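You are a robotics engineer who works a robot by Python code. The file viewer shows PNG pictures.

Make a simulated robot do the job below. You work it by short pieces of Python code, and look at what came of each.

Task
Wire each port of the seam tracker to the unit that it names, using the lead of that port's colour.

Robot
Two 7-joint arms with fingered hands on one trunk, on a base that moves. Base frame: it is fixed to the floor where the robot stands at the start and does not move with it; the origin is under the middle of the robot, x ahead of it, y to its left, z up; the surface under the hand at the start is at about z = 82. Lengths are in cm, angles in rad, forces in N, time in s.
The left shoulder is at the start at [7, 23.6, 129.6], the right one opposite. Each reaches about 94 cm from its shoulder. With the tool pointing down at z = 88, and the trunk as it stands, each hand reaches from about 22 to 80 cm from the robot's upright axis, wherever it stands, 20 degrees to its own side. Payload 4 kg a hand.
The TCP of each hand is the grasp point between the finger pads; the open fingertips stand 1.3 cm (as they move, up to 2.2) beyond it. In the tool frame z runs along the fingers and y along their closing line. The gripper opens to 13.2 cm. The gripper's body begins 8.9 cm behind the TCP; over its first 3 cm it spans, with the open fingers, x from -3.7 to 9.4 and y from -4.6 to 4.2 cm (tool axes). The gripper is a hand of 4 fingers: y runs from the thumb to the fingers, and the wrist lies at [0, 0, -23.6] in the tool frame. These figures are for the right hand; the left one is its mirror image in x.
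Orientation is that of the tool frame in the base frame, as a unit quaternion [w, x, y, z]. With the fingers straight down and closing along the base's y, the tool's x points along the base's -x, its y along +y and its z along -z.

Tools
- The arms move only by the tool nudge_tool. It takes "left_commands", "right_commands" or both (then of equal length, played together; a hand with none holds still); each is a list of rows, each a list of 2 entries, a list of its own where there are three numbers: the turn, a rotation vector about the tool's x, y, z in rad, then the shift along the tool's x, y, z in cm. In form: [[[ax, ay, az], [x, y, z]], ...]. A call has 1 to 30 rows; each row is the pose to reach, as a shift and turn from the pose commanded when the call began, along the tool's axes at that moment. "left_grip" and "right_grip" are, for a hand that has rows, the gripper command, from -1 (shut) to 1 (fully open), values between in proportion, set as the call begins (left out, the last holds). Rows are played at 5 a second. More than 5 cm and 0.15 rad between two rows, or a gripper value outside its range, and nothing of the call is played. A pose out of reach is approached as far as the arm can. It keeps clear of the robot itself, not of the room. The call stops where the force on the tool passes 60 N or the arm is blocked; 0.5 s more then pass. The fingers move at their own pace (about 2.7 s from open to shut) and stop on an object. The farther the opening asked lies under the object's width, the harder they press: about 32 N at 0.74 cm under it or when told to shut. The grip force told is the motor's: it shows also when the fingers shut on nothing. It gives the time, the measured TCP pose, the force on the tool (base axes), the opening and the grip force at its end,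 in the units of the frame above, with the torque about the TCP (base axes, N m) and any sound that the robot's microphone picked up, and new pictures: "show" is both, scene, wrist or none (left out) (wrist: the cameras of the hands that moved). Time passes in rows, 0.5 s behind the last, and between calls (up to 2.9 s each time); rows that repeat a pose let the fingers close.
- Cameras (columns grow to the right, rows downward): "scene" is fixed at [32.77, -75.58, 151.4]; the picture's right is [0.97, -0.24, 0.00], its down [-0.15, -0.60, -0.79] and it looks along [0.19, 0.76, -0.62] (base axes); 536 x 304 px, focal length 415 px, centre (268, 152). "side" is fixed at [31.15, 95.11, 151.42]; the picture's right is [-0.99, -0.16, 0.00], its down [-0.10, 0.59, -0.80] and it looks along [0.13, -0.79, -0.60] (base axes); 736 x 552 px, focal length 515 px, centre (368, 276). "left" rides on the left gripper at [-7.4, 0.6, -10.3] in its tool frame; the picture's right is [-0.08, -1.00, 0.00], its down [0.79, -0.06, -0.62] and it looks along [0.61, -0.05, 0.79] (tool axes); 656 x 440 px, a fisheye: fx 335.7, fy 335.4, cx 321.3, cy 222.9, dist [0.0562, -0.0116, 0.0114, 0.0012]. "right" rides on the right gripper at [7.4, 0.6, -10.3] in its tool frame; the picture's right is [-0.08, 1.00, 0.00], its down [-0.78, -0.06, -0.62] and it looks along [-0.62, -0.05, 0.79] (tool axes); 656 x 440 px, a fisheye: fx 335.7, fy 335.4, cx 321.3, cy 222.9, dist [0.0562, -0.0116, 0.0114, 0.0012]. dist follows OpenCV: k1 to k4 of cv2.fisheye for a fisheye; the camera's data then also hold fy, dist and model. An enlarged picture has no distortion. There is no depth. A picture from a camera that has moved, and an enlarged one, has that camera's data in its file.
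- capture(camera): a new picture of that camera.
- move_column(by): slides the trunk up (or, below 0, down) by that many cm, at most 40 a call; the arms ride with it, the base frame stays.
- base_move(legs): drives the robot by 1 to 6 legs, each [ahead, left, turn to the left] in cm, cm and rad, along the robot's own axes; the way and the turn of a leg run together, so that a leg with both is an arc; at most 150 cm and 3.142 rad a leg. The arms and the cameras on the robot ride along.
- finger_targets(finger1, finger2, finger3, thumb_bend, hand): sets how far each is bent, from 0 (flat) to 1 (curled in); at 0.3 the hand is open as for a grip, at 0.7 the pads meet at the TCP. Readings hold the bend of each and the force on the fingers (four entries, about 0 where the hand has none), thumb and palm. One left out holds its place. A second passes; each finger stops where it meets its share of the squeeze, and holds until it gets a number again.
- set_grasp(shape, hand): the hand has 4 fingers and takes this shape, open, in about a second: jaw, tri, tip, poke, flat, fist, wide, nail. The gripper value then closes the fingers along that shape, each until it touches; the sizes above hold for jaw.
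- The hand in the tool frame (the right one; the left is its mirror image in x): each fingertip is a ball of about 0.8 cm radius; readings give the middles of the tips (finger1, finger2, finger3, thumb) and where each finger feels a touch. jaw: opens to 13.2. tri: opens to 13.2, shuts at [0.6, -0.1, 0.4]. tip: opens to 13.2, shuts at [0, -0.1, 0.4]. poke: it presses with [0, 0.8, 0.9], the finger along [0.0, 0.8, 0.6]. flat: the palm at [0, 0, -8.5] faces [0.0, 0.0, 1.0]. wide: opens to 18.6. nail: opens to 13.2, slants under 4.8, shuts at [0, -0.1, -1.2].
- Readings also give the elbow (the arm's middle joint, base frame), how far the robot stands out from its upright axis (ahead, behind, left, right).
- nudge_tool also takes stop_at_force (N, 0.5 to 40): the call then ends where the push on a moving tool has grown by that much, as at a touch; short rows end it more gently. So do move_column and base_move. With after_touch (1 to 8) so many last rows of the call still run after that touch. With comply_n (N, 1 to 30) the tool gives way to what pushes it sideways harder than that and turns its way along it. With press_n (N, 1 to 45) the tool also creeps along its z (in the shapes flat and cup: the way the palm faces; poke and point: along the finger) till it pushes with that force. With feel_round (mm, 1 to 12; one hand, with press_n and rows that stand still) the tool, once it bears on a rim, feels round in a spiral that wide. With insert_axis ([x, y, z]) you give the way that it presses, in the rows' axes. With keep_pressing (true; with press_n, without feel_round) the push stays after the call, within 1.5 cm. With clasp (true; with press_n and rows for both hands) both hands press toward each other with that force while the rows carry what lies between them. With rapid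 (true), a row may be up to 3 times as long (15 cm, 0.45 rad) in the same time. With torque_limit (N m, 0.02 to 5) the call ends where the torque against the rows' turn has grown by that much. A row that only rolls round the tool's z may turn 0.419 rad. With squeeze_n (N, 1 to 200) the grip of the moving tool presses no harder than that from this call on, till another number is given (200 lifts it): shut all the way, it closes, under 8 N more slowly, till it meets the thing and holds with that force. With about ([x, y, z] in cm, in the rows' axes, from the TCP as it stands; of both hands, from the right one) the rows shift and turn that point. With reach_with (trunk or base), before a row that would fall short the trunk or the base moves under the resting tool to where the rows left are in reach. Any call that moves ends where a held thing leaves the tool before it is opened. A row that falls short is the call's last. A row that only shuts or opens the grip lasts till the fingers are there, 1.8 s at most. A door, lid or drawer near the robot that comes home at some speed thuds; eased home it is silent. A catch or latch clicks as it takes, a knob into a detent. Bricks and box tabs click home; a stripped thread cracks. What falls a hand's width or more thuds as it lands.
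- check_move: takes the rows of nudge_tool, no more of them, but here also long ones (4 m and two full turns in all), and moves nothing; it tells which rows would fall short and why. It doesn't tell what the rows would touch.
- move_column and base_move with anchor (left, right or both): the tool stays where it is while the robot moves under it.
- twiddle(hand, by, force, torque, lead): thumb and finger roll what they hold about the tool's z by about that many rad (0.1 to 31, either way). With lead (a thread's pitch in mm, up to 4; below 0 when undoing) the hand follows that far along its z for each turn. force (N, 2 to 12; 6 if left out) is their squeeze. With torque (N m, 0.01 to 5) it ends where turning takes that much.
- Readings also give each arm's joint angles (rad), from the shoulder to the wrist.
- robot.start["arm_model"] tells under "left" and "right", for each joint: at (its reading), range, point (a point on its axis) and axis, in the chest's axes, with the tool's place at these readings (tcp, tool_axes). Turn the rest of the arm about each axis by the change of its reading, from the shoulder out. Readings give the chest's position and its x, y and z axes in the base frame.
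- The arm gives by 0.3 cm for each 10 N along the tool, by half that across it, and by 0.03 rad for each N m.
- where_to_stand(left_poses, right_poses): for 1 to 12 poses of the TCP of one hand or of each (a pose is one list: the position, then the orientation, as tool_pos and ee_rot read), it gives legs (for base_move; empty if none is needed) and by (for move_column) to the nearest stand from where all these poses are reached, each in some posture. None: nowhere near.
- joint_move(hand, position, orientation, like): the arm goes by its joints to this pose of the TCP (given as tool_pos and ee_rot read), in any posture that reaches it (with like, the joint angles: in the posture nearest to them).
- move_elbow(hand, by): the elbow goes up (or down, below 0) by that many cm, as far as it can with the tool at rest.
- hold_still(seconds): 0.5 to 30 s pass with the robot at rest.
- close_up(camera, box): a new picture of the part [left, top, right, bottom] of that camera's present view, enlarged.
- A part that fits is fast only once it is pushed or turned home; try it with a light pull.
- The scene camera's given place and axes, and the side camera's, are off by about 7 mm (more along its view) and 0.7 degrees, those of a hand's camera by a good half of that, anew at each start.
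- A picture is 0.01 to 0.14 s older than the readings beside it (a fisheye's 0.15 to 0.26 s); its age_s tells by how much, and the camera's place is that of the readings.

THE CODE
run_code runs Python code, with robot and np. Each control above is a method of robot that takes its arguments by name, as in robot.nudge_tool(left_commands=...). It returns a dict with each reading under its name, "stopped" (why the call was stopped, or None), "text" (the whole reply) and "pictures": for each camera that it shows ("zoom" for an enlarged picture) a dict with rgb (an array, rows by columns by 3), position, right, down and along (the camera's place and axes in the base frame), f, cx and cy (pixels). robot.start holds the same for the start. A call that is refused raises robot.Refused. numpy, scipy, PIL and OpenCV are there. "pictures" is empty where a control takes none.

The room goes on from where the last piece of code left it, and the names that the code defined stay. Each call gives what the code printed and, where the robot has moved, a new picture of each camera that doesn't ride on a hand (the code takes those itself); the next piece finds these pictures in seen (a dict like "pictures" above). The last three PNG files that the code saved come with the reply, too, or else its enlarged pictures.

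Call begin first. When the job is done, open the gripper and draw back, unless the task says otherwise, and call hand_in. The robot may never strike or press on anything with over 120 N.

Request:
begin()

```text
The code runs in /workdir/runs/start0.
clock: 0.0
left_tool_pos: [31.7, 46.34, 116.64]
left_ee_rot: [-0.002, 0.001, 1.0, -0.001]
left_force: [0.0, 0.5, -0.8]
left_wrist_torque: [0.0, 0.02, 0.01]
left_opening: 13.18
left_grip_force: 0.1
left_shape: jaw
left_bend: [0.3, 0.3, 0.3, 0.3]
left_finger forces: [0.0, 0.0, 0.0, 0.1, 0.1, 0.0]
left_fingertips: [[-2.35, 7.34, 0.48], [0.07, 7.42, 0.49], [2.24, 7.34, 0.52], [-0.05, -7.63, 0.37]]
left_joint angles: [0.332, 2.365, -0.257, 2.257, -1.162, 0.661, -2.555]
left_elbow: [2.02, 48.47, 153.46]
right_tool_pos: [47.98, 7.35, 113.53]
right_ee_rot: [0.0, 0.0, 1.0, 0.0]
right_force: [-0.4, 0.7, -0.3]
right_wrist_torque: [-0.03, 0.02, 0.01]
right_opening: 13.21
right_grip_force: 0.1
right_shape: jaw
right_bend: [0.3, 0.3, 0.3, 0.3]
right_finger forces: [0.0, 0.0, 0.0, 0.0, 0.1, 0.0]
right_fingertips: [[2.3, 7.44, 0.44], [0.06, 7.48, 0.52], [-2.26, 7.4, 0.47], [0.01, -7.52, 0.4]]
right_joint angles: [2.058, -0.009, -1.712, 1.503, -1.461, 0.496, 1.504]
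right_elbow: [37.92, -20.19, 145.67]
trunk travel left (down, up): [-77.5, 16.5]
robot x, y, heading: [-0.22, 0.04, 0.004]
stands out: [52.5, 28.8, 56.8, 29.1]
chest position: [0.37, 0.29, 129.57]
chest axes: [[1.0, 0.0, -0.0026], [0.0, 1.0, -0.0019], [0.0026, 0.0019, 1.0]]
at 0 s; pictures: scene, side
```

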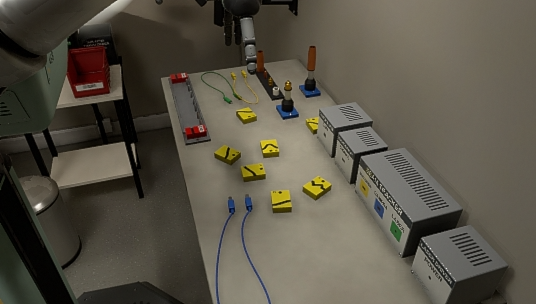

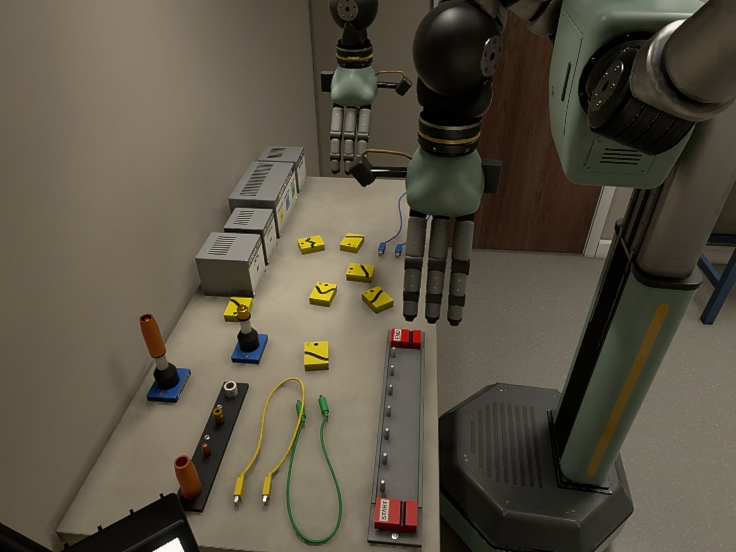

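```python
print(robot.start.keys())
import os
from PIL import Image
def save(p,name,scale=1):
    im=Image.fromarray(p['rgb'])
    if scale!=1: im=im.resize((int(im.width*scale),int(im.height*scale)),Image.LANCZOS)
    im.save(name)
r=robot.close_up(camera='scene',box=[300,90,520,304]); print(r['text']); z1=r['pictures']['zoom']; save(z1,'a.png')
r=robot.capture(camera='right'); print(r['text']); cr=r['pictures']['right']; save(cr,'b.png')
r=robot.capture(camera='left'); cl=r['pictures']['left']; save(cl,'c.png')
print({k:v for k,v in cl.items() if k!='rgb'})
print({k:v for k,v in z1.items() if k!='rgb'})
print(robot.start['arm_model'])
```

```text
dict_keys(['stopped', 'text', 'clock', 'left_tool_pos', 'left_ee_rot', 'left_force', 'left_wrist_torque', 'left_opening', 'left_grip_force', 'left_shape', 'left_bend', 'left_finger forces', 'left_fingertips', 'left_joint angles', 'left_elbow', 'right_tool_pos', 'right_ee_rot', 'right_force', 'right_wrist_torque', 'right_opening', 'right_grip_force', 'right_shape', 'right_bend', 'right_finger forces', 'right_fingertips', 'right_joint angles', 'right_elbow', 'trunk travel left (down, up)', 'robot x, y, heading', 'stands out', 'chest position', 'chest axes', 'pictures', 'arm_model'])
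1.42 times; it has an f, cx and cy of its own
taken
{'position': array([ 39.  ,  46.87, 127.01]), 'right': array([ 0.0777, -0.997 , -0.001 ]), 'down': array([-0.7849, -0.0618,  0.6166]), 'along': array([-0.6148, -0.0471, -0.7873]), 'f': 335.7, 'cx': 321.3, 'cy': 222.9, 'fy': 335.4, 'dist': array([ 0.0562, -0.0116,  0.0114,  0.0012]), 'model': 'fisheye', 'age_s': 0.23}
{'position': array([ 32.77, -75.58, 151.4 ]), 'right': array([ 0.9703, -0.2417,  0.    ]), 'down': array([-0.1489, -0.5976, -0.7878]), 'along': array([ 0.1904,  0.7645, -0.6159]), 'f': 589.1, 'cx': 155.3, 'cy': 88.1, 'age_s': 0.121}
{'left': {'at': [0.33179, 2.36457, -0.25639, 2.25601, -1.16187, 0.66078, -2.55569], 'range': [[-1.15192, 2.96706], [-0.40143, 2.56563], [-2.56563, 2.56563], [0.03491, 2.51327], [-1.46608, 1.46608], [-2.00713, 2.00713], [-3.00197, 3.00197]], 'point': [[6.67, 15.98, 0.08], [6.67, 23.3, 0.09], [4.23, 30.6, 7.12], [1.59, 48.18, 24.0], [28.19, 41.75, 17.22], [30.88, 45.78, 11.05], [30.9, 45.79, 5.55]], 'axis': [[0.0, -1.0, -0.0019], [0.9446, -0.0006, 0.3281], [0.2339, -0.6999, -0.6748], [-0.017, 0.6911, -0.7226], [-0.4341, -0.6561, -0.6173], [-0.8332, 0.553, -0.0018], [-0.004, -0.0028, 1.0]], 'slides': [False, False, False, False, False, False, False], 'tcp': [30.97, 45.84, -12.59], 'tool_axes': [[-1.0, 0.0, -0.004], [0.0, 1.0, 0.0028], [0.004, 0.0028, -1.0]]}, 'right': {'at': [2.05862, -0.00925, -1.71182, 1.50273, -1.46032, 0.49498, 1.505], 'range': [[-1.15192, 2.96706], [-0.40143, 2.56563], [-2.56563, 2.56563], [0.03491, 2.51327], [-1.46608, 1.46608], [-2.00713, 2.00713], [-3.00197, 3.00197]], 'point': [[6.67, -16.47, 0.01], [6.67, -23.8, 0.0], [15.86, -23.71, 4.91], [37.49, -20.4, 15.96], [43.55, 7.11, 14.83], [47.3, 6.88, 7.93], [47.32, 6.89, 2.43]], 'axis': [[0.0, -1.0, -0.0019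], [0.4709, 0.0017, -0.8822], [0.8821, 0.0083, 0.4709], [-0.4674, 0.139, 0.8731], [0.8761, -0.0591, 0.4784], [0.0658, 0.9978, 0.0027], [0.0041, 0.0024, -1.0]], 'slides': [False, False, False, False, False, False, False], 'tcp': [47.39, 6.94, -15.7], 'tool_axes': [[-1.0, 0.0, -0.0041], [0.0, 1.0, 0.0024], [0.0041, 0.0024, -1.0]]}}
at 0 s; pictures: a.png, b.png, c.png
```

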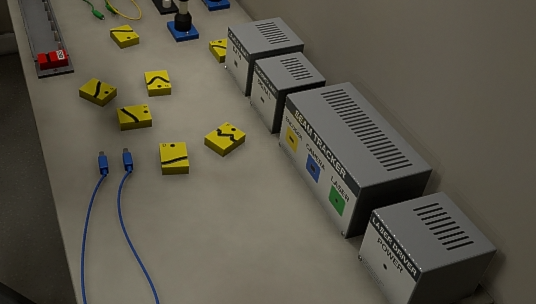

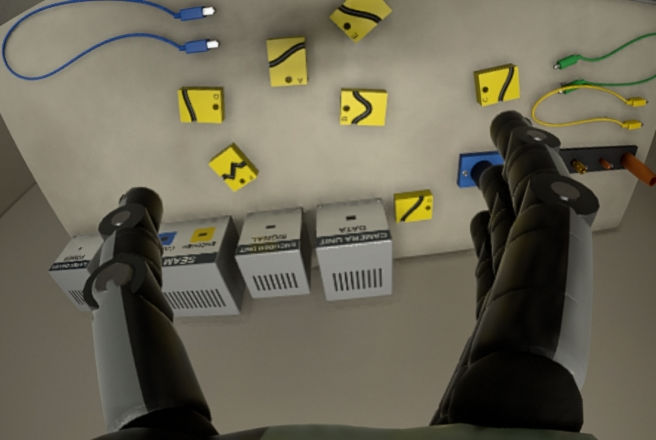

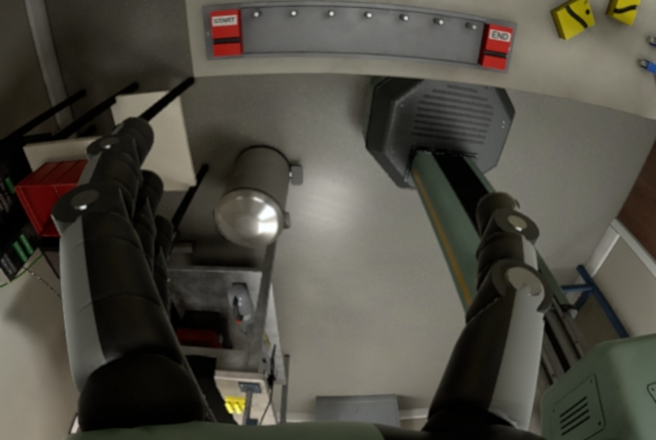

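```python
def zoom(cam,box,name):
    r=robot.close_up(camera=cam,box=[int(b) for b in box]); p=r['pictures']['zoom']; save(p,name); return p
z=zoom('right',[40,180,260,330],'a.png')
z=zoom('right',[220,180,420,310],'b.png')
z=zoom('right',[140,0,240,65],'c.png')
```

```text
at 0 s; pictures: a.png, b.png, c.png
```

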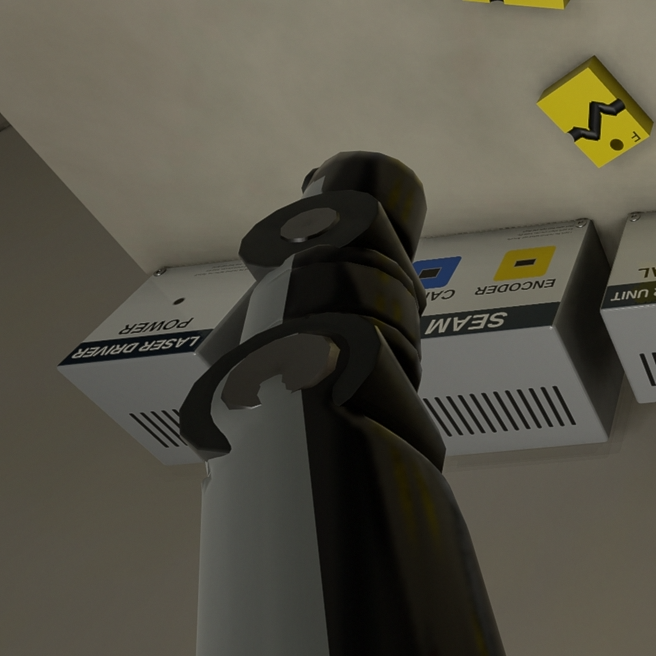

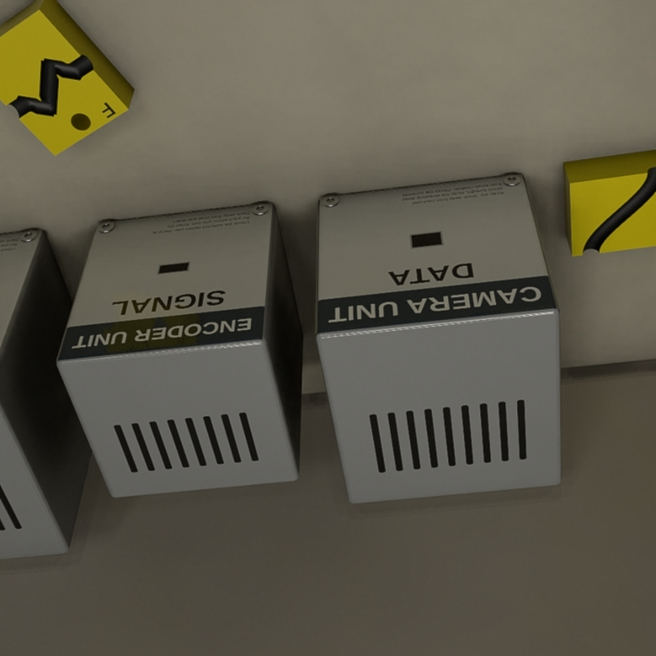

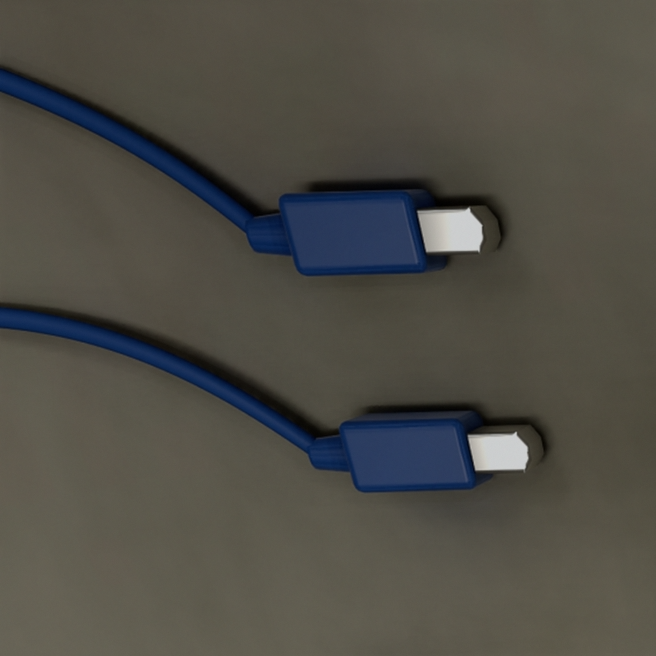

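```python
z=zoom('side',[220,370,360,520],'a.png')
z=zoom('scene',[345,160,425,250],'b.png')
z=zoom('scene',[210,185,280,230],'c.png')
```

```text
at 0 s; pictures: a.png, b.png, c.png
```

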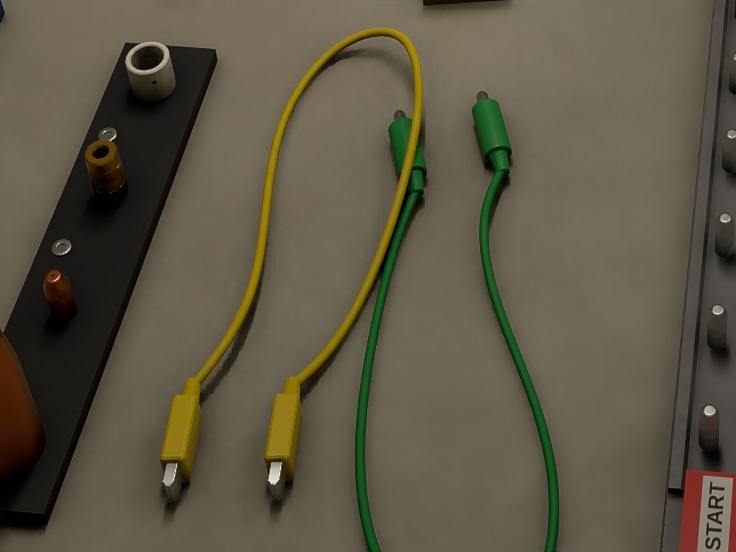

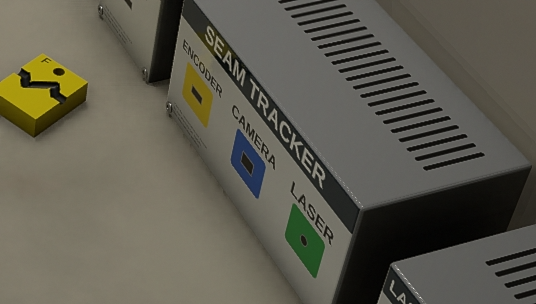

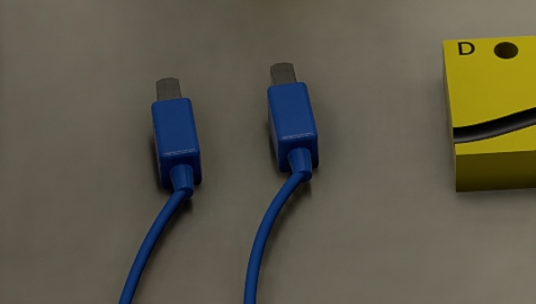

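```python
import cv2
from scipy.spatial.transform import Rotation as Rot
np.set_printoptions(precision=3,suppress=True,linewidth=160)
def ray(p,u,v):
    fy=p.get('fy',p['f'])
    if p.get('model')=='fisheye':
        K=np.array([[p['f'],0,p['cx']],[0,fy,p['cy']],[0,0,1.]])
        x,y=cv2.fisheye.undistortPoints(np.array([[[u,v]]],float),K,np.array(p['dist'],float))[0,0]
    else:
        x=(u-p['cx'])/p['f']; y=(v-p['cy'])/fy
    d=np.array(p['right'])*x+np.array(p['down'])*y+np.array(p['along'])
    return np.array(p['position'],float),d/np.linalg.norm(d)
def onz(p,u,v,z):
    o,d=ray(p,u,v); return o+d*(z-o[2])/d[2]
def onplane(p,u,v,P,n):
    o,d=ray(p,u,v); return o+d*np.dot(np.array(P)-o,n)/np.dot(d,n)
def proj(p,X):
    X=np.array(X,float)-p['position']
    c=np.array([X@p['right'],X@p['down'],X@p['along']])
    fy=p.get('fy',p['f'])
    if p.get('model')=='fisheye':
        r=np.hypot(c[0],c[1]); th=np.arctan2(r,c[2]); k=p['dist']
        td=th*(1+k[0]*th**2+k[1]*th**4+k[2]*th**6+k[3]*th**8)
        return np.array([p['cx']+p['f']*td*c[0]/max(r,1e-9),p['cy']+fy*td*c[1]/max(r,1e-9)])
    return np.array([p['cx']+p['f']*c[0]/c[2],p['cy']+fy*c[1]/c[2]])
def tri(obs):
    A=np.zeros((3,3));b=np.zeros(3);rs=[]
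    for p,u,v in obs:
        o,d=ray(p,u,v);M=np.eye(3)-np.outer(d,d);A+=M;b+=M@o;rs.append((o,M))
    X=np.linalg.solve(A,b)
    return X,[round(float(np.linalg.norm(M@(X-o))),2) for o,M in rs]
S0=robot.start['pictures']['scene'];D0=robot.start['pictures']['side']
print('blue plugs',tri([(S0,231,204),(cr,192,13)]),tri([(S0,248.5,202),(cr,195,46)]),tri([(S0,248.5,202),(D0,382,248),(cr,195,46)]))
print('yellow port',tri([(S0,365,187),(cr,202,235)]))
print('cam data',tri([(S0,322,127),(cr,351,217.5)]))
print('enc signal',tri([(S0,340.5,157),(cr,270,226)]))
print('laser power',tri([(S0,429,273),(cr,80,249)]))
for n,uv in dict(y1=(238,487),y2=(266,487),g1=(300,409),g2=(323.5,406)).items(): print(n,onz(D0,*uv,82.7))
for uv in [(162,78),(205,280),(300,60),(536,295)]: print('scene',uv,onz(S0,*uv,82))
for uv in [(57,530),(440,550),(437,300),(307,178),(406,178)]: print('side',uv,onz(D0,*uv,82))
```

```text
blue plugs (array([40.812, -7.148, 82.636]), [0.15, 0.15]) (array([44.848, -7.572, 82.699]), [0.18, 0.18]) (array([44.734, -7.58 , 82.68 ]), [0.29, 0.23, 0.06])
yellow port (array([ 71.351, -12.7  ,  86.02 ]), [0.18, 0.18])
cam data (array([68.662,  9.904, 87.926]), [0.42, 0.42])
enc signal (array([69.78 , -1.616, 86.665]), [0.06, 0.06])
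laser power (array([ 72.571, -37.687,  86.636]), [0.25, 0.25])
y1 [56.287 57.341 82.7  ]
y2 [52.307 56.692 82.7  ]
g1 [51.182 42.364 82.7  ]
g2 [47.481 41.13  82.7  ]
scene (162, 78) [28.237 60.631 82.   ]
scene (205, 280) [ 32.531 -25.754  82.   ]
scene (300, 60) [79.701 62.617 82.   ]
scene (536, 295) [ 92.674 -44.129  82.   ]
side (57, 530) [78.505 66.925 82.   ]
side (440, 550) [27.09  61.217 82.   ]
side (437, 300) [30.338  9.278 82.   ]
side (307, 178) [ 72.356 -42.743  82.   ]
side (406, 178) [ 42.8   -47.568  82.   ]
at 0 s; pictures: none, as the robot has not moved
```

```python
ST=dict(robot.start)
def upd(r):
    for k,v in r.items():
        if k not in('pictures',): ST[k]=v
    return r
def q2R(q): return Rot.from_quat([q[1],q[2],q[3],q[0]]).as_matrix()
def R2q(R):
    q=Rot.from_matrix(R).as_quat(); return [float(q[3]),float(q[0]),float(q[1]),float(q[2])]
def pose(h): return np.array(ST[h+'_tool_pos'],float),q2R(ST[h+'_ee_rot'])
def Rz(a): return Rot.from_rotvec([0,0,a]).as_matrix()
def Ry(a): return Rot.from_rotvec([0,a,0]).as_matrix()
def Rx(a): return Rot.from_rotvec([a,0,0]).as_matrix()
RD=np.diag([-1.,1,-1])
def ori(yaw,tilt,flip=False,roll=0):
    # fingers lean by tilt toward heading yaw; flip: half turn about tool z
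    R=Rz(yaw)@Rx(roll)@Ry(-tilt)@RD
    return R@Rz(np.pi) if flip else R
def mkrows(h,way,step=3.0,astep=0.12,n=None):
    p0,R0=pose(h); rows=[]; pa,Ra=p0,R0
    for pb,Rb in way:
        pb=np.array(pb,float); Rb=Ra if Rb is None else Rb
        rv=Rot.from_matrix(Ra.T@Rb).as_rotvec()
        k=n or max(1,int(np.ceil(max(np.linalg.norm(pb-pa)/step,np.linalg.norm(rv)/astep))))
        for i in range(1,k+1):
            t=i/k; p=pa+(pb-pa)*t; R=Ra@Rot.from_rotvec(rv*t).as_matrix()
            rows.append([Rot.from_matrix(R0.T@R).as_rotvec().tolist(),(R0.T@(p-p0)).tolist()])
        pa,Ra=pb,Rb
    return rows
def brief(h):
    print(h,'pos',ST[h+'_tool_pos'],'q',ST[h+'_ee_rot'],'F',ST[h+'_force'],'open',ST[h+'_opening'],'gf',ST[h+'_grip_force'],'stop',ST['stopped'],'t',ST['clock'])
def go(h,p,R=None,step=3.0,astep=0.12,grip=None,quiet=False,**kw):
    for it in range(6):
        rows=mkrows(h,[(p,R)],step,astep)
        a={h+'_commands':rows[:30]}
        if grip is not None: a[h+'_grip']=grip
        r=upd(robot.nudge_tool(**a,**kw))
        if r['stopped'] or len(rows)<=30: break
    if not quiet: brief(h)
    if 'sound' in r['text'].lower(): print([l for l in r['text'].split('\n') if 'sound' in l.lower()])
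    return r
def chk(h,way):
    rows=mkrows(h,way,n=1)
    return robot.check_move(**{h+'_commands':rows})['text']
Z=[[0,0,0],[0,0,0]]
def grip(h,g,n=1,**kw):
    return upd(robot.nudge_tool(**{h+'_commands':[Z]*n,h+'_grip':g},**kw))
def cap(cam,name=None,scale=1):
    p=robot.capture(camera=cam)['pictures'][cam]
    if name: save(p,name,scale)
    return p
r=upd(robot.set_grasp(shape='tip',hand='right')); print(r['text'])
for g in [0,-0.5,-0.75,-1]:
    r=grip('right',g); print(g,r['right_opening'],r['right_fingertips'],r['right_bend'])
cap('right','a.png')
zoom('side',[300,40,420,190],'b.png')
print(chk('right',[([50,-5,102],ori(0,0.5))]))
```

```text
clock: 0.9
left_tool_pos: [31.69, 46.35, 116.63]
left_ee_rot: [-0.002, 0.001, 1.0, -0.001]
left_force: [0.5, -0.5, 0.0]
left_wrist_torque: [-0.02, 0.0, -0.02]
left_opening: 13.18
left_grip_force: 0.1
left_shape: jaw
left_bend: [0.3, 0.3, 0.3, 0.3]
left_finger forces: [0.1, 0.1, 0.0, 0.0, 0.0, 0.0]
left_fingertips: [[-2.35, 7.34, 0.48], [0.07, 7.42, 0.49], [2.24, 7.34, 0.52], [-0.05, -7.63, 0.37]]
left_joint angles: [0.332, 2.365, -0.257, 2.255, -1.162, 0.661, -2.557]
left_elbow: [2.02, 48.47, 153.46]
right_tool_pos: [47.97, 7.31, 113.55]
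right_ee_rot: [0.0, 0.0, 1.0, 0.0]
right_force: [0.2, 0.0, 0.5]
right_wrist_torque: [-0.02, -0.03, 0.0]
right_opening: 13.22
right_grip_force: 0.0
right_shape: tip
right_bend: [0.03, 0.3, 0.03, 0.27]
right_finger forces: [0.1, 0.0, 0.0, 0.0, 0.0, 0.1]
right_fingertips: [[2.3, 10.09, -1.12], [0.06, 7.48, 0.52], [-2.25, 10.18, -1.16], [-0.07, -7.57, 0.42]]
right_joint angles: [2.059, -0.009, -1.712, 1.503, -1.461, 0.496, 1.504]
right_elbow: [37.92, -20.19, 145.67]
trunk travel left (down, up): [-77.5, 16.5]
robot x, y, heading: [-0.22, 0.04, 0.004]
stands out: [52.5, 28.8, 56.8, 29.1]
chest position: [0.37, 0.29, 129.57]
chest axes: [[1.0, 0.0, -0.0026], [0.0, 1.0, -0.0019], [0.0026, 0.0019, 1.0]]
0 6.6 [[2.3, 10.09, -1.12], [0.02, 4.12, 0.54], [-2.25, 10.18, -1.16], [0.01, -4.3, 0.32]] [0.02, 0.5, 0.02, 0.5]
-0.5 3.22 [[2.25, 10.27, -1.2], [-0.01, 2.35, 0.5], [-2.34, 10.27, -1.17], [-0.02, -2.63, 0.45]] [0.01, 0.6, 0.01, 0.6]
-0.75 1.43 [[2.3, 9.97, -0.97], [0.01, 1.41, 0.48], [-2.3, 10.0, -0.97], [-0.03, -1.47, 0.32]] [0.03, 0.67, 0.03, 0.66]
-1 0.0 [[2.34, 9.63, -0.79], [-0.06, 0.36, 0.44], [-2.33, 9.75, -0.71], [-0.02, -0.74, 0.19]] [0.07, 0.72, 0.07, 0.72]
every row is in reach
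right fingertips at the last pose, as now bent (base frame): [[47.6, 4.7, 101.7], [50.2, -4.6, 101.7], [51.6, 4.7, 103.9], [50.1, -5.7, 101.9]]
at 8 s; pictures: scene, side, a.png, b.png
```

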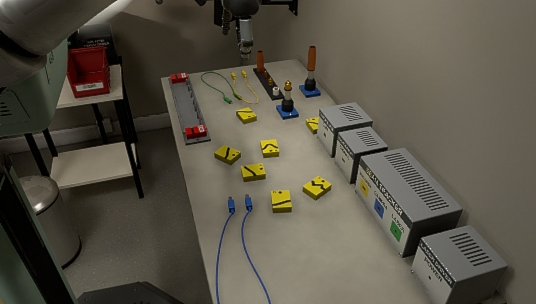

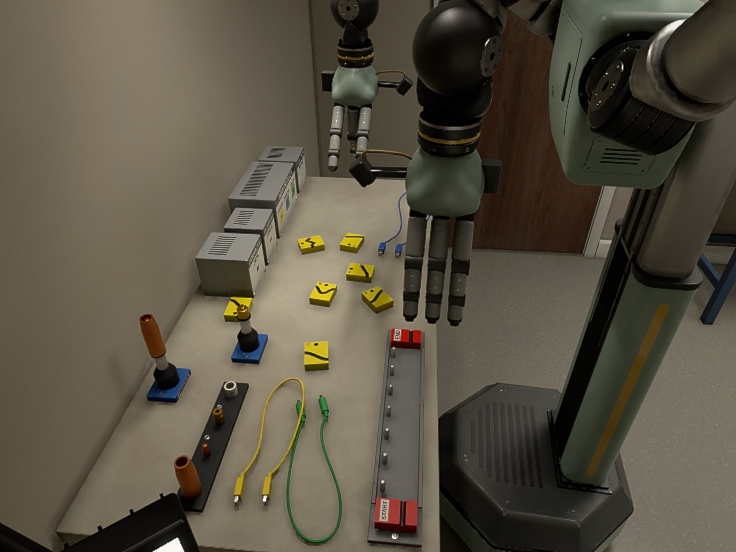

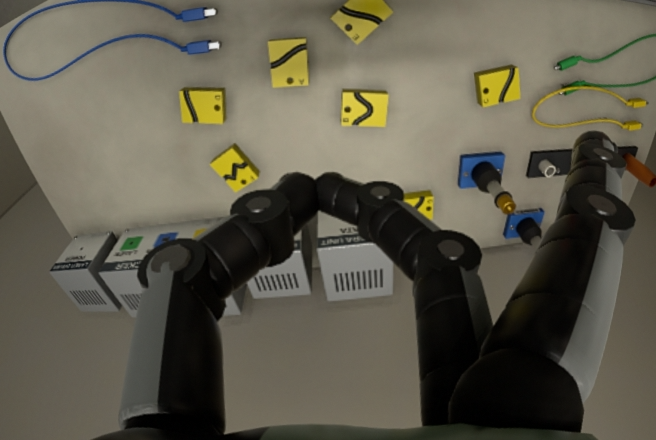

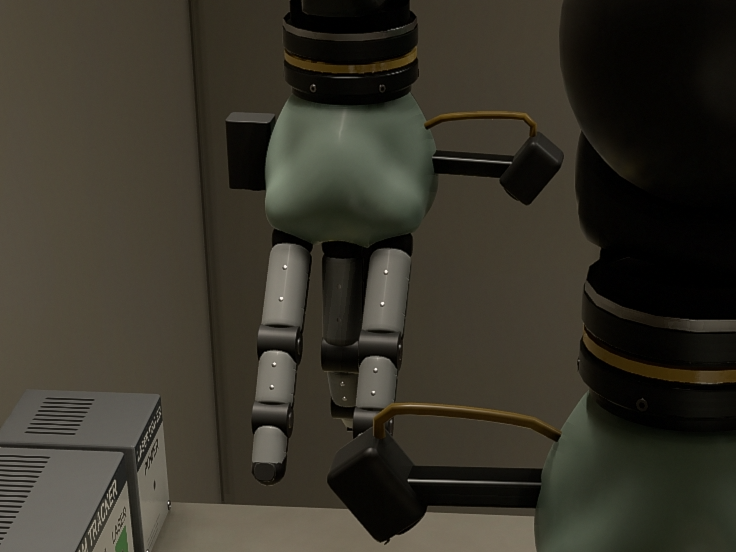

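```python
grip('right',1)
r=go('right',[55,-3,100],ori(0.08,0.55))
print(ST['right_joint angles'],ST['right_elbow'])
p=cap('right','a.png')
L0={'camdata':[68.66,9.9,87.4],'encsig':[69.78,-1.6,86.67],'yel':[71.35,-12.7,86.3],'laser':[72.57,-37.7,86.6]}
for k,v in L0.items(): print(k,proj(p,v))
```

```text
right pos [55.02, -2.97, 100.14] q [0.272, -0.04, 0.961, 0.01] F [-0.6, 0.1, 0.1] open 13.21 gf 0.2 stop None t 11.4
[1.948, 0.243, -2.053, 2.018, -1.114, -0.384, 1.651] [39.79, -29.01, 140.79]
camdata [449.847 139.875]
encsig [329.756 139.674]
yel [219.145 150.161]
laser [ 37.371 175.76 ]
at 11 s; pictures: scene, side, a.png
```

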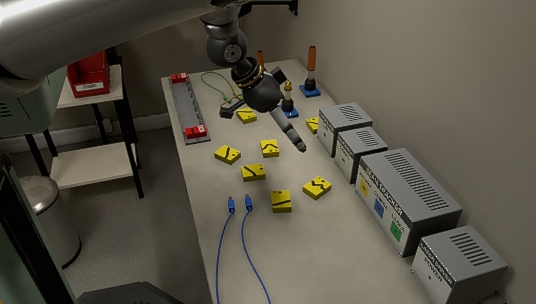

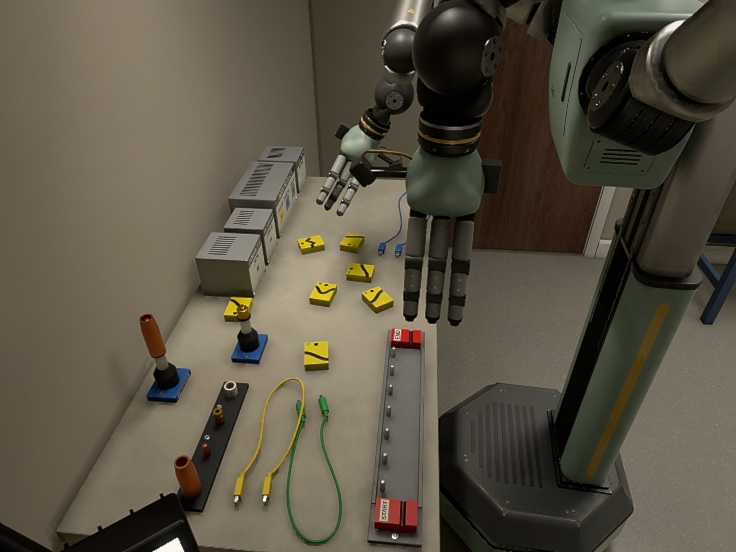

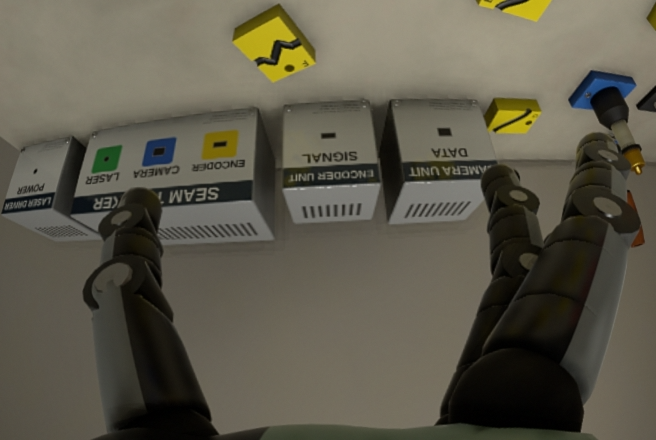

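```python
def zm(cam,u,v,w,name=None,rot=False,h=None):
    h=h or w
    W,H={'scene':(536,304),'side':(736,552)}.get(cam,(656,440))
    l=int(round(min(max(u-w/2,0),W-w)));t=int(round(min(max(v-h/2,0),H-h)))
    p=robot.close_up(camera=cam,box=[l,t,l+int(w),t+int(h)])['pictures']['zoom']
    if name: Image.fromarray(p['rgb'][::-1,::-1] if rot else p['rgb']).save(name)
    return p
a=zm('right',329,135,110,'a.png',True);b=zm('right',444,135,110,'b.png',True);c=zm('right',195,145,140,'c.png',True)
print({k:v for k,v in a.items() if k!='rgb'},a['rgb'].shape)
```

```text
{'position': array([ 43.2 ,  -3.53, 104.94]), 'right': array([-0.015,  0.999,  0.039]), 'down': array([ 0.349, -0.031,  0.937]), 'along': array([ 0.937,  0.028, -0.348]), 'f': 1846.9, 'cx': 282.1, 'cy': 837.4, 'age_s': 0.164} (656, 656, 3)
at 11 s; pictures: a.png, b.png, c.png
```

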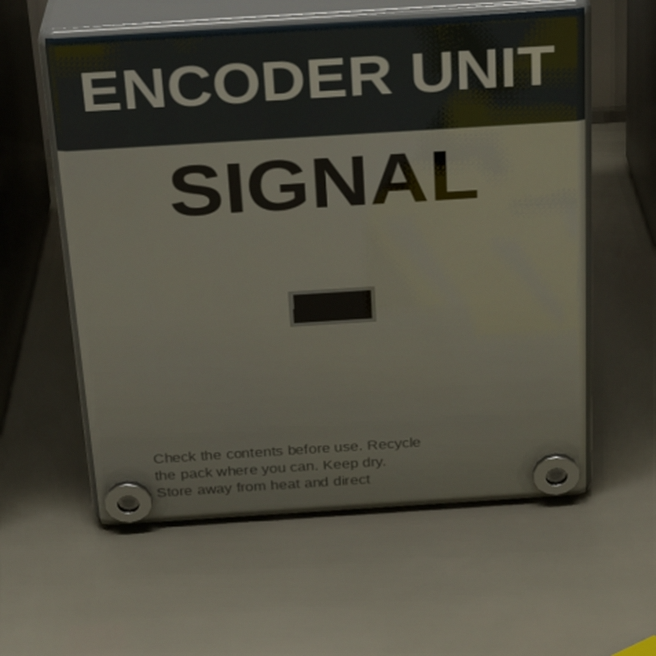

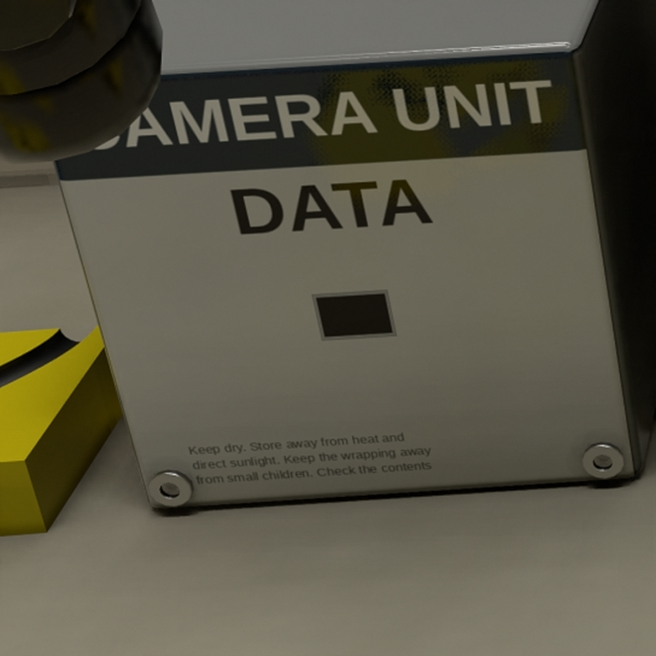

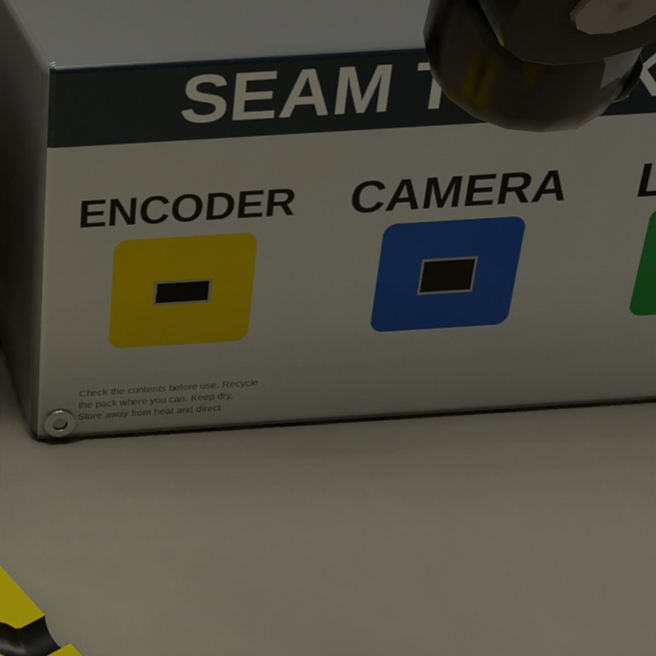

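```python
from scipy import ndimage as ndi
LM={}
for k,uv in dict(D=(216,107),A=(289,80),B=(345,108),F=(240,181),C=(486,90),G=(371,17)).items(): LM[k]=onz(cr,*uv,83.5)
LM['camdata']=tri([(cr,351,217.5),(p,445,131.5)])[0]
LM['encsig']=tri([(cr,270,226),(p,328.5,135.5)])[0]
LM['yel']=tri([(cr,202,235),(p,219.5,144.5),(S0,365,187)])[0]
LM['blu']=tri([(p,159,152),(S0,379,208)])[0]
LM['grn']=tri([(p,106,159),(S0,396.5,231)])[0]
LM['laser']=tri([(p,35.5,171),(S0,429,273),(cr,80,249)])[0]
print(LM)
OBS=[]
CAL={}
def corr(p,cam):
    if cam not in CAL: return p
    d=CAL[cam]; q=dict(p)
    R=np.c_[p['right'],p['down'],p['along']]
    U,_,Vt=np.linalg.svd(R);R=U@Vt
    R2=R@Rot.from_rotvec(d[3:]).as_matrix()
    q['position']=np.array(p['position'])+R@d[:3]; q['right'],q['down'],q['along']=R2.T
    return q
def blob(z,uv,rad):
    g=cv2.GaussianBlur(z['rgb'].astype(np.float32).max(2),(0,0),1.5)
    H,W=g.shape; yy,xx=np.mgrid[:H,:W]; win=(xx-uv[0])**2+(yy-uv[1])**2<(rad*1.6)**2
    if win.sum()<100: return None
    bg=np.median(g[win]); lo=np.percentile(g[win],0.5)
    lab,n=ndi.label(g<lo+(bg-lo)*0.5); best=None
    for i,sl in enumerate(ndi.find_objects(lab)):
        m=lab==i+1; a=m.sum()
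        if a<0.03*rad**2 or a>2.2*rad**2: continue
        if sl[0].start==0 or sl[1].start==0 or sl[0].stop==H or sl[1].stop==W: continue
        c=np.array([xx[m].mean(),yy[m].mean()]); hull=cv2.contourArea(cv2.convexHull(np.c_[xx[m],yy[m]].astype(np.int32)))
        if a/max(hull,1)<0.9: continue
        d=np.linalg.norm(c-uv)
        if d<rad*1.3 and (best is None or d<best[0]): best=(d,c,a)
    return best
VIEW=[0];TH=[]
def survey(cam,names=None):
    c=cap(cam); cc=corr(c,cam); H,W=c['rgb'].shape[:2]; VIEW[0]+=1; got=[]
    for k,X in LM.items():
        if names and k not in names: continue
        u,v=proj(cc,X); dv=X-cc['position']
        if not(12<u<W-12 and 12<v<H-12) or dv@cc['along']/np.linalg.norm(dv)<0.55: continue
        if len(k)>1 and dv[0]/np.linalg.norm(dv)<0.3: continue
        w=int(max(40,c['f']*6/np.linalg.norm(dv)))
        z=zm(cam,u,v,w,h=int(w*H/W) if cam in('scene','side') else w); zc=corr(z,cam)
        uv=proj(zc,X); rad=z['f']/(dv@cc['along'])*0.9
        b=blob(z,uv,rad)
        if b is None: continue
        OBS.append(dict(cam=cam,view=VIEW[0],lm=k,xy=np.array([(b[1][0]-z['cx'])/z['f'],(b[1][1]-z['cy'])/z['f']]),pos=np.array(c['position']),R=np.c_[c['right'],c['down'],c['along']]))
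        im=z['rgb'].copy(); cv2.drawMarker(im,tuple(int(x) for x in b[1]),(255,0,0),0,30,2); 
        t=cv2.getRectSubPix(im,(int(rad*4),int(rad*4)),tuple(float(x) for x in b[1])); t=cv2.resize(t,(90,90)); cv2.putText(t,f'{len(OBS)-1}{k[:3]}',(2,12),0,0.45,(255,255,255),1); TH.append(t); got.append(k)
    print(cam,VIEW[0],got)
    return c
def sheet(name,ths):
    n=len(ths); r=(n+9)//10; S=np.zeros((r*90,900,3),np.uint8)
    for i,t in enumerate(ths): S[i//10*90:i//10*90+90,i%10*90:i%10*90+90]=t
    Image.fromarray(S).save(name)
survey('right');survey('scene');survey('side')
for P,R in [([56,-22,100],ori(0.08,0.55)),([54,-30,102],ori(0.4,0.4)),([50,-12,104],ori(-0.4,0.2)),([46,-3,100],ori(0,-0.1))]:
    go('right',P,R); survey('right')
sheet('a.png',TH)
```

```text
{'D': array([52.628, -6.264, 83.5  ]), 'A': array([50.314,  3.379, 83.5  ]), 'B': array([54.428,  9.857, 83.5  ]), 'F': array([63.767, -5.361, 83.5  ]), 'C': array([52.387, 28.135, 83.5  ]), 'G': array([43.523, 13.338, 83.5  ]), 'camdata': array([69.637, 10.015, 85.809]), 'encsig': array([70.194, -1.728, 85.95 ]), 'yel': array([ 71.344, -12.688,  85.86 ]), 'blu': array([ 71.654, -19.528,  85.883]), 'grn': array([ 72.104, -26.522,  85.912]), 'laser': array([ 72.463, -37.756,  86.426])}
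right 1 ['camdata', 'encsig', 'yel', 'blu', 'grn', 'laser']
scene 2 ['D', 'A', 'B', 'F', 'C', 'camdata', 'encsig', 'yel', 'blu', 'grn', 'laser']
side 3 ['D', 'A', 'B', 'F', 'C', 'camdata', 'encsig', 'yel']
right pos [55.8, -22.2, 99.95] q [0.27, -0.036, 0.962, 0.011] F [0.3, -0.2, 0.6] open 13.21 gf 0.0 stop None t 13.4
right 4 ['encsig', 'yel', 'blu', 'grn', 'laser']
right pos [54.09, -29.8, 102.02] q [0.195, -0.196, 0.96, 0.041] F [0.1, 0.3, -0.2] open 13.21 gf 0.1 stop None t 15.4
right 5 ['D', 'A', 'encsig', 'yel', 'blu', 'grn', 'laser']
right pos [50.14, -12.33, 103.94] q [0.1, 0.198, 0.975, -0.022] F [-0.2, -0.8, -0.8] open 13.21 gf 0.1 stop None t 17.4
right 6 ['D', 'camdata', 'yel', 'blu', 'grn', 'laser']
right pos [45.83, -2.61, 100.01] q [-0.052, 0.002, 0.999, 0.002] F [-0.4, -0.6, 0.0] open 13.21 gf 0.1 stop None t 19.0
right 7 ['D', 'A', 'B', 'F', 'camdata', 'encsig', 'yel', 'blu', 'laser']
at 19 s; pictures: scene, side, a.png
```

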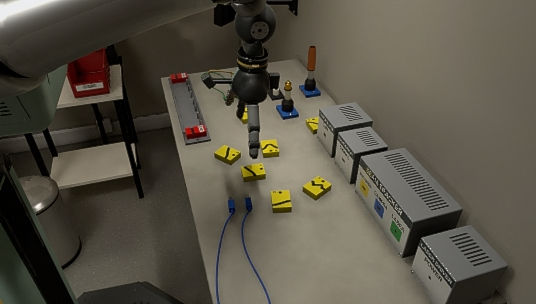

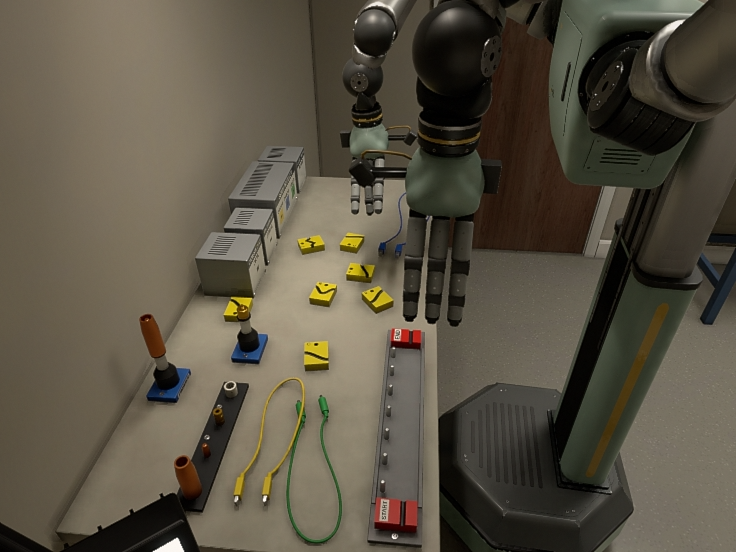

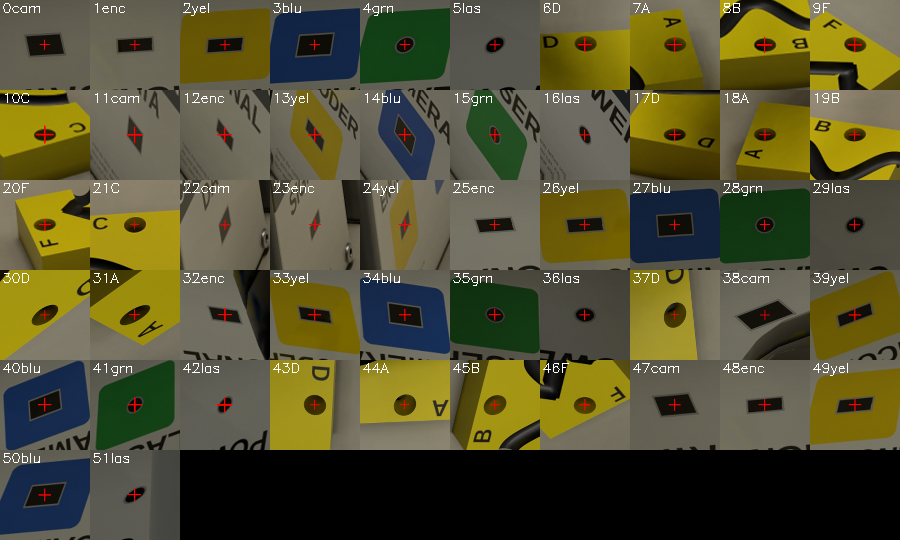

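```python
TH.clear()
for P,R in [([50,-10,102],ori(1.2,0.1)),([55,8,102],ori(0.2,0.4,roll=-0.3)),([50,8,102],ori(-1.0,0.2)),([44,-1,94],ori(-1.5,0.2))]:
    print(chk('right',[(P,R)]).split('\n')[0])
    go('right',P,R); c=survey('right'); print(ST['right_joint angles'])
sheet('a.png',TH)
save(c,'b.png')
u,v=proj(c,[42.8,-7,82.7]); zb1=zm('right',u,v,150,'c.png',True)
```

```text
every row is in reach
right pos [50.17, -10.0, 101.92] q [0.041, -0.565, 0.824, 0.027] F [0.1, -0.3, 0.2] open 13.21 gf 0.0 stop None t 21.8
right 8 ['D', 'A', 'B', 'F', 'C', 'camdata', 'encsig', 'yel', 'blu', 'grn']
[2.128, 0.431, -2.206, 1.946, -0.935, 0.304, 0.271]
every row is in reach
right pos [54.98, 8.12, 102.0] q [0.212, -0.124, 0.961, -0.125] F [0.3, -0.6, 0.6] open 13.21 gf 0.1 stop None t 24.2
right 9 ['F', 'C', 'camdata', 'encsig', 'yel', 'blu', 'grn', 'laser']
[2.019, -0.279, -2.053, 1.518, -1.276, 0.052, 1.496]
every row is in reach
right pos [50.04, 7.69, 102.04] q [0.086, 0.475, 0.874, -0.05] F [0.1, -0.3, -0.5] open 13.21 gf 0.1 stop None t 27.4
right 10 ['D', 'B', 'F', 'camdata', 'encsig', 'yel', 'blu', 'grn', 'laser']
[1.993, -0.216, -1.991, 1.443, -1.299, 0.377, 2.597]
right hand would fall short: row 1 (row 1: joint 5, 7 at its end (1 is at the shoulder); short by 3.2 cm and 0.122 rad; another posture of the arm reaches the last pose; with reach_with the robot looks for a place from which the rows are in reach)
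right pos [45.4, 1.24, 96.0] q [0.076, 0.632, 0.768, -0.065] F [0.6, 1.4, -1.0] open 13.21 gf 0.0 stop None t 28.9
right 11 ['D', 'A', 'grn', 'laser']
[1.756, -0.021, -1.866, 1.656, -1.457, 0.14, 3.021]
at 29 s; pictures: scene, side, a.png, b.png, c.png
```

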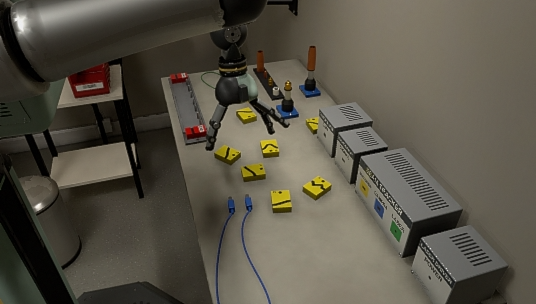

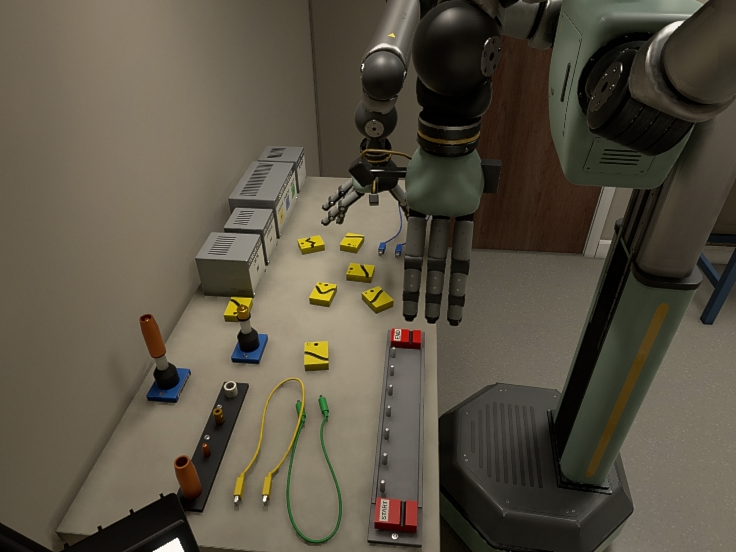

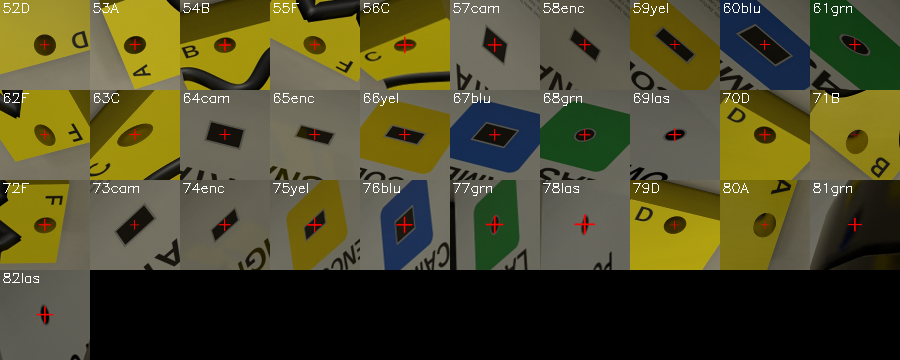

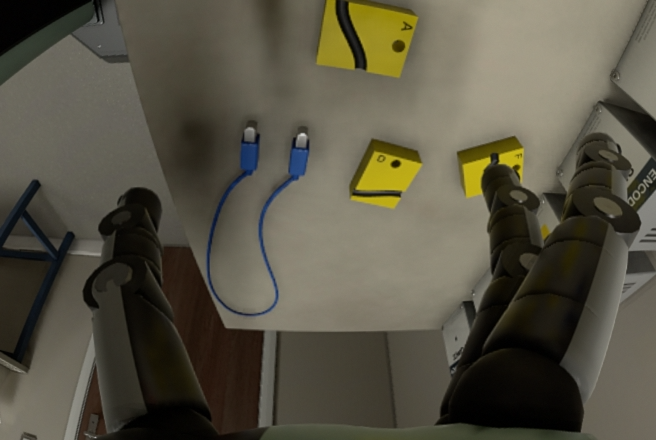

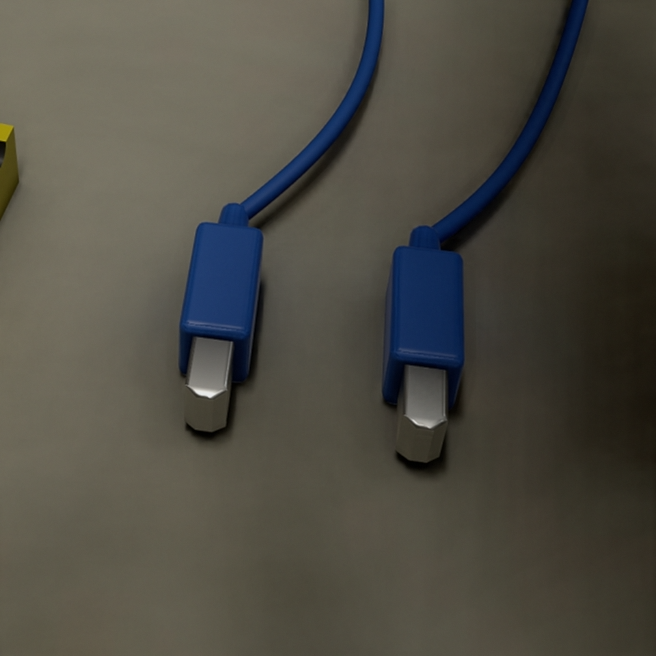

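```python
from scipy.optimize import least_squares
BAD={81}
def BA(verbose=True):
    obs=[o for i,o in enumerate(OBS) if i not in BAD]
    cams=sorted({o['cam'] for o in obs}); lms=[k for k in LM if sum(o['lm']==k for o in obs)>=2]; obs=[o for o in obs if o['lm'] in lms]
    views=sorted({o['view'] for o in obs if o['cam'] in('left','right')})
    nc,nl=len(cams),len(lms)
    def un(x): return x[:6*nc].reshape(-1,6),x[6*nc:6*nc+3*nl].reshape(-1,3),x[6*nc+3*nl:].reshape(-1,6)
    def res(x,raw=False):
        C,L,V=un(x); out=[]
        for o in obs:
            d=C[cams.index(o['cam'])].copy()
            if o['view'] in views: d=d+V[views.index(o['view'])]
            X=Rot.from_rotvec(-d[3:]).apply(o['R'].T@(L[lms.index(o['lm'])]-o['pos'])-d[:3])
            out.append((X[:2]-o['xy']*X[2])*X[2]/np.linalg.norm(X))
        out=np.array(out)
        if raw: return out
        return np.r_[out.ravel()/0.02,(C/np.array([.5,.5,.5,.01,.01,.01])).ravel(),(V/np.array([.04,.04,.04,.0015,.0015,.0015])).ravel()]
    x0=np.r_[np.concatenate([CAL.get(c,np.zeros(6)) for c in cams]),np.concatenate([LM[k] for k in lms]),np.zeros(6*len(views))]
    s=least_squares(res,x0,loss='soft_l1',f_scale=2,x_scale='jac',max_nfev=25); C,L,V=un(s.x); e=np.linalg.norm(res(s.x,True),axis=1)
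    for c,d in zip(cams,C): CAL[c]=d; print(c,d[:3],d[3:]*1000)
    for k,X in zip(lms,L): LM[k]=X; print(k,X)
    print('rms',np.sqrt((e**2).mean()),'max',e.max(),[(o['view'],o['lm'],round(x,2)) for o,x in zip(obs,e) if x>0.08]); print('view rms',V.std(0)*[1,1,1,1000,1000,1000])
BA()
AM=robot.start['arm_model']
def fk(h,q,chest=None,full=False):
    m=AM[h]; R=np.eye(3); t=np.zeros(3); pts=[]
    for i in range(7):
        pt=np.array(m['point'][i]); ax=np.array(m['axis'][i]); ax=ax/np.linalg.norm(ax)
        pts.append(R@pt+t)
        Ri=Rot.from_rotvec(ax*(q[i]-m['at'][i])).as_matrix()
        t=t+R@(pt-Ri@pt); R=R@Ri
    cp,cR=chest if chest else (np.array(ST['chest position']),np.array(ST['chest axes']).T)
    P=cp+cR@(R@np.array(m['tcp'])+t); RR=cR@R@np.array(m['tool_axes']).T
    if full: return P,RR,np.array([cp+cR@x for x in pts])
    return P,RR
for h in ('left','right'): print(fk(h,ST[h+'_joint angles']),pose(h))
```

```text
right [0.227 0.349 0.276] [ 1.307  1.58  -2.704]
scene [ 0.082 -0.037  1.336] [ 7.249 -3.597 -2.156]
side [-0.091 -0.083  1.205] [ 1.219 -3.52   5.272]
D [52.723 -6.224 83.913]
A [50.392  3.333 83.861]
B [54.522  9.979 83.863]
F [63.796 -4.88  83.937]
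C [52.359 27.736 83.826]
camdata [69.356  9.902 86.609]
encsig [70.097 -1.517 86.622]
yel [ 70.768 -12.132  86.656]
blu [ 71.196 -18.868  86.675]
grn [ 71.623 -25.604  86.692]
laser [ 72.37  -37.201  86.719]
rms 0.021019401506287425 max 0.14175746759847097 [(10, 'B', np.float64(0.14))]
view rms [0.05  0.042 0.041 1.368 0.886 1.009]
(array([ 31.302,  46.083, 116.723]), array([[-1.   , -0.   ,  0.001],
       [-0.   ,  1.   ,  0.   ],
       [-0.001,  0.   , -1.   ]])) (array([ 31.41,  46.37, 116.48]), array([[-1.   ,  0.002, -0.004],
       [ 0.002,  1.   , -0.004],
       [ 0.004, -0.004, -1.   ]]))
(array([45.245,  1.101, 96.085]), array([[-0.19 ,  0.981,  0.037],
       [ 0.962,  0.193, -0.194],
       [-0.197, -0.001, -0.98 ]])) (array([45.4 ,  1.24, 96.  ]), array([[-0.189,  0.981,  0.035],
       [ 0.962,  0.192, -0.196],
       [-0.199, -0.004, -0.98 ]]))
at 29 s; pictures: none, as the robot has not moved
```

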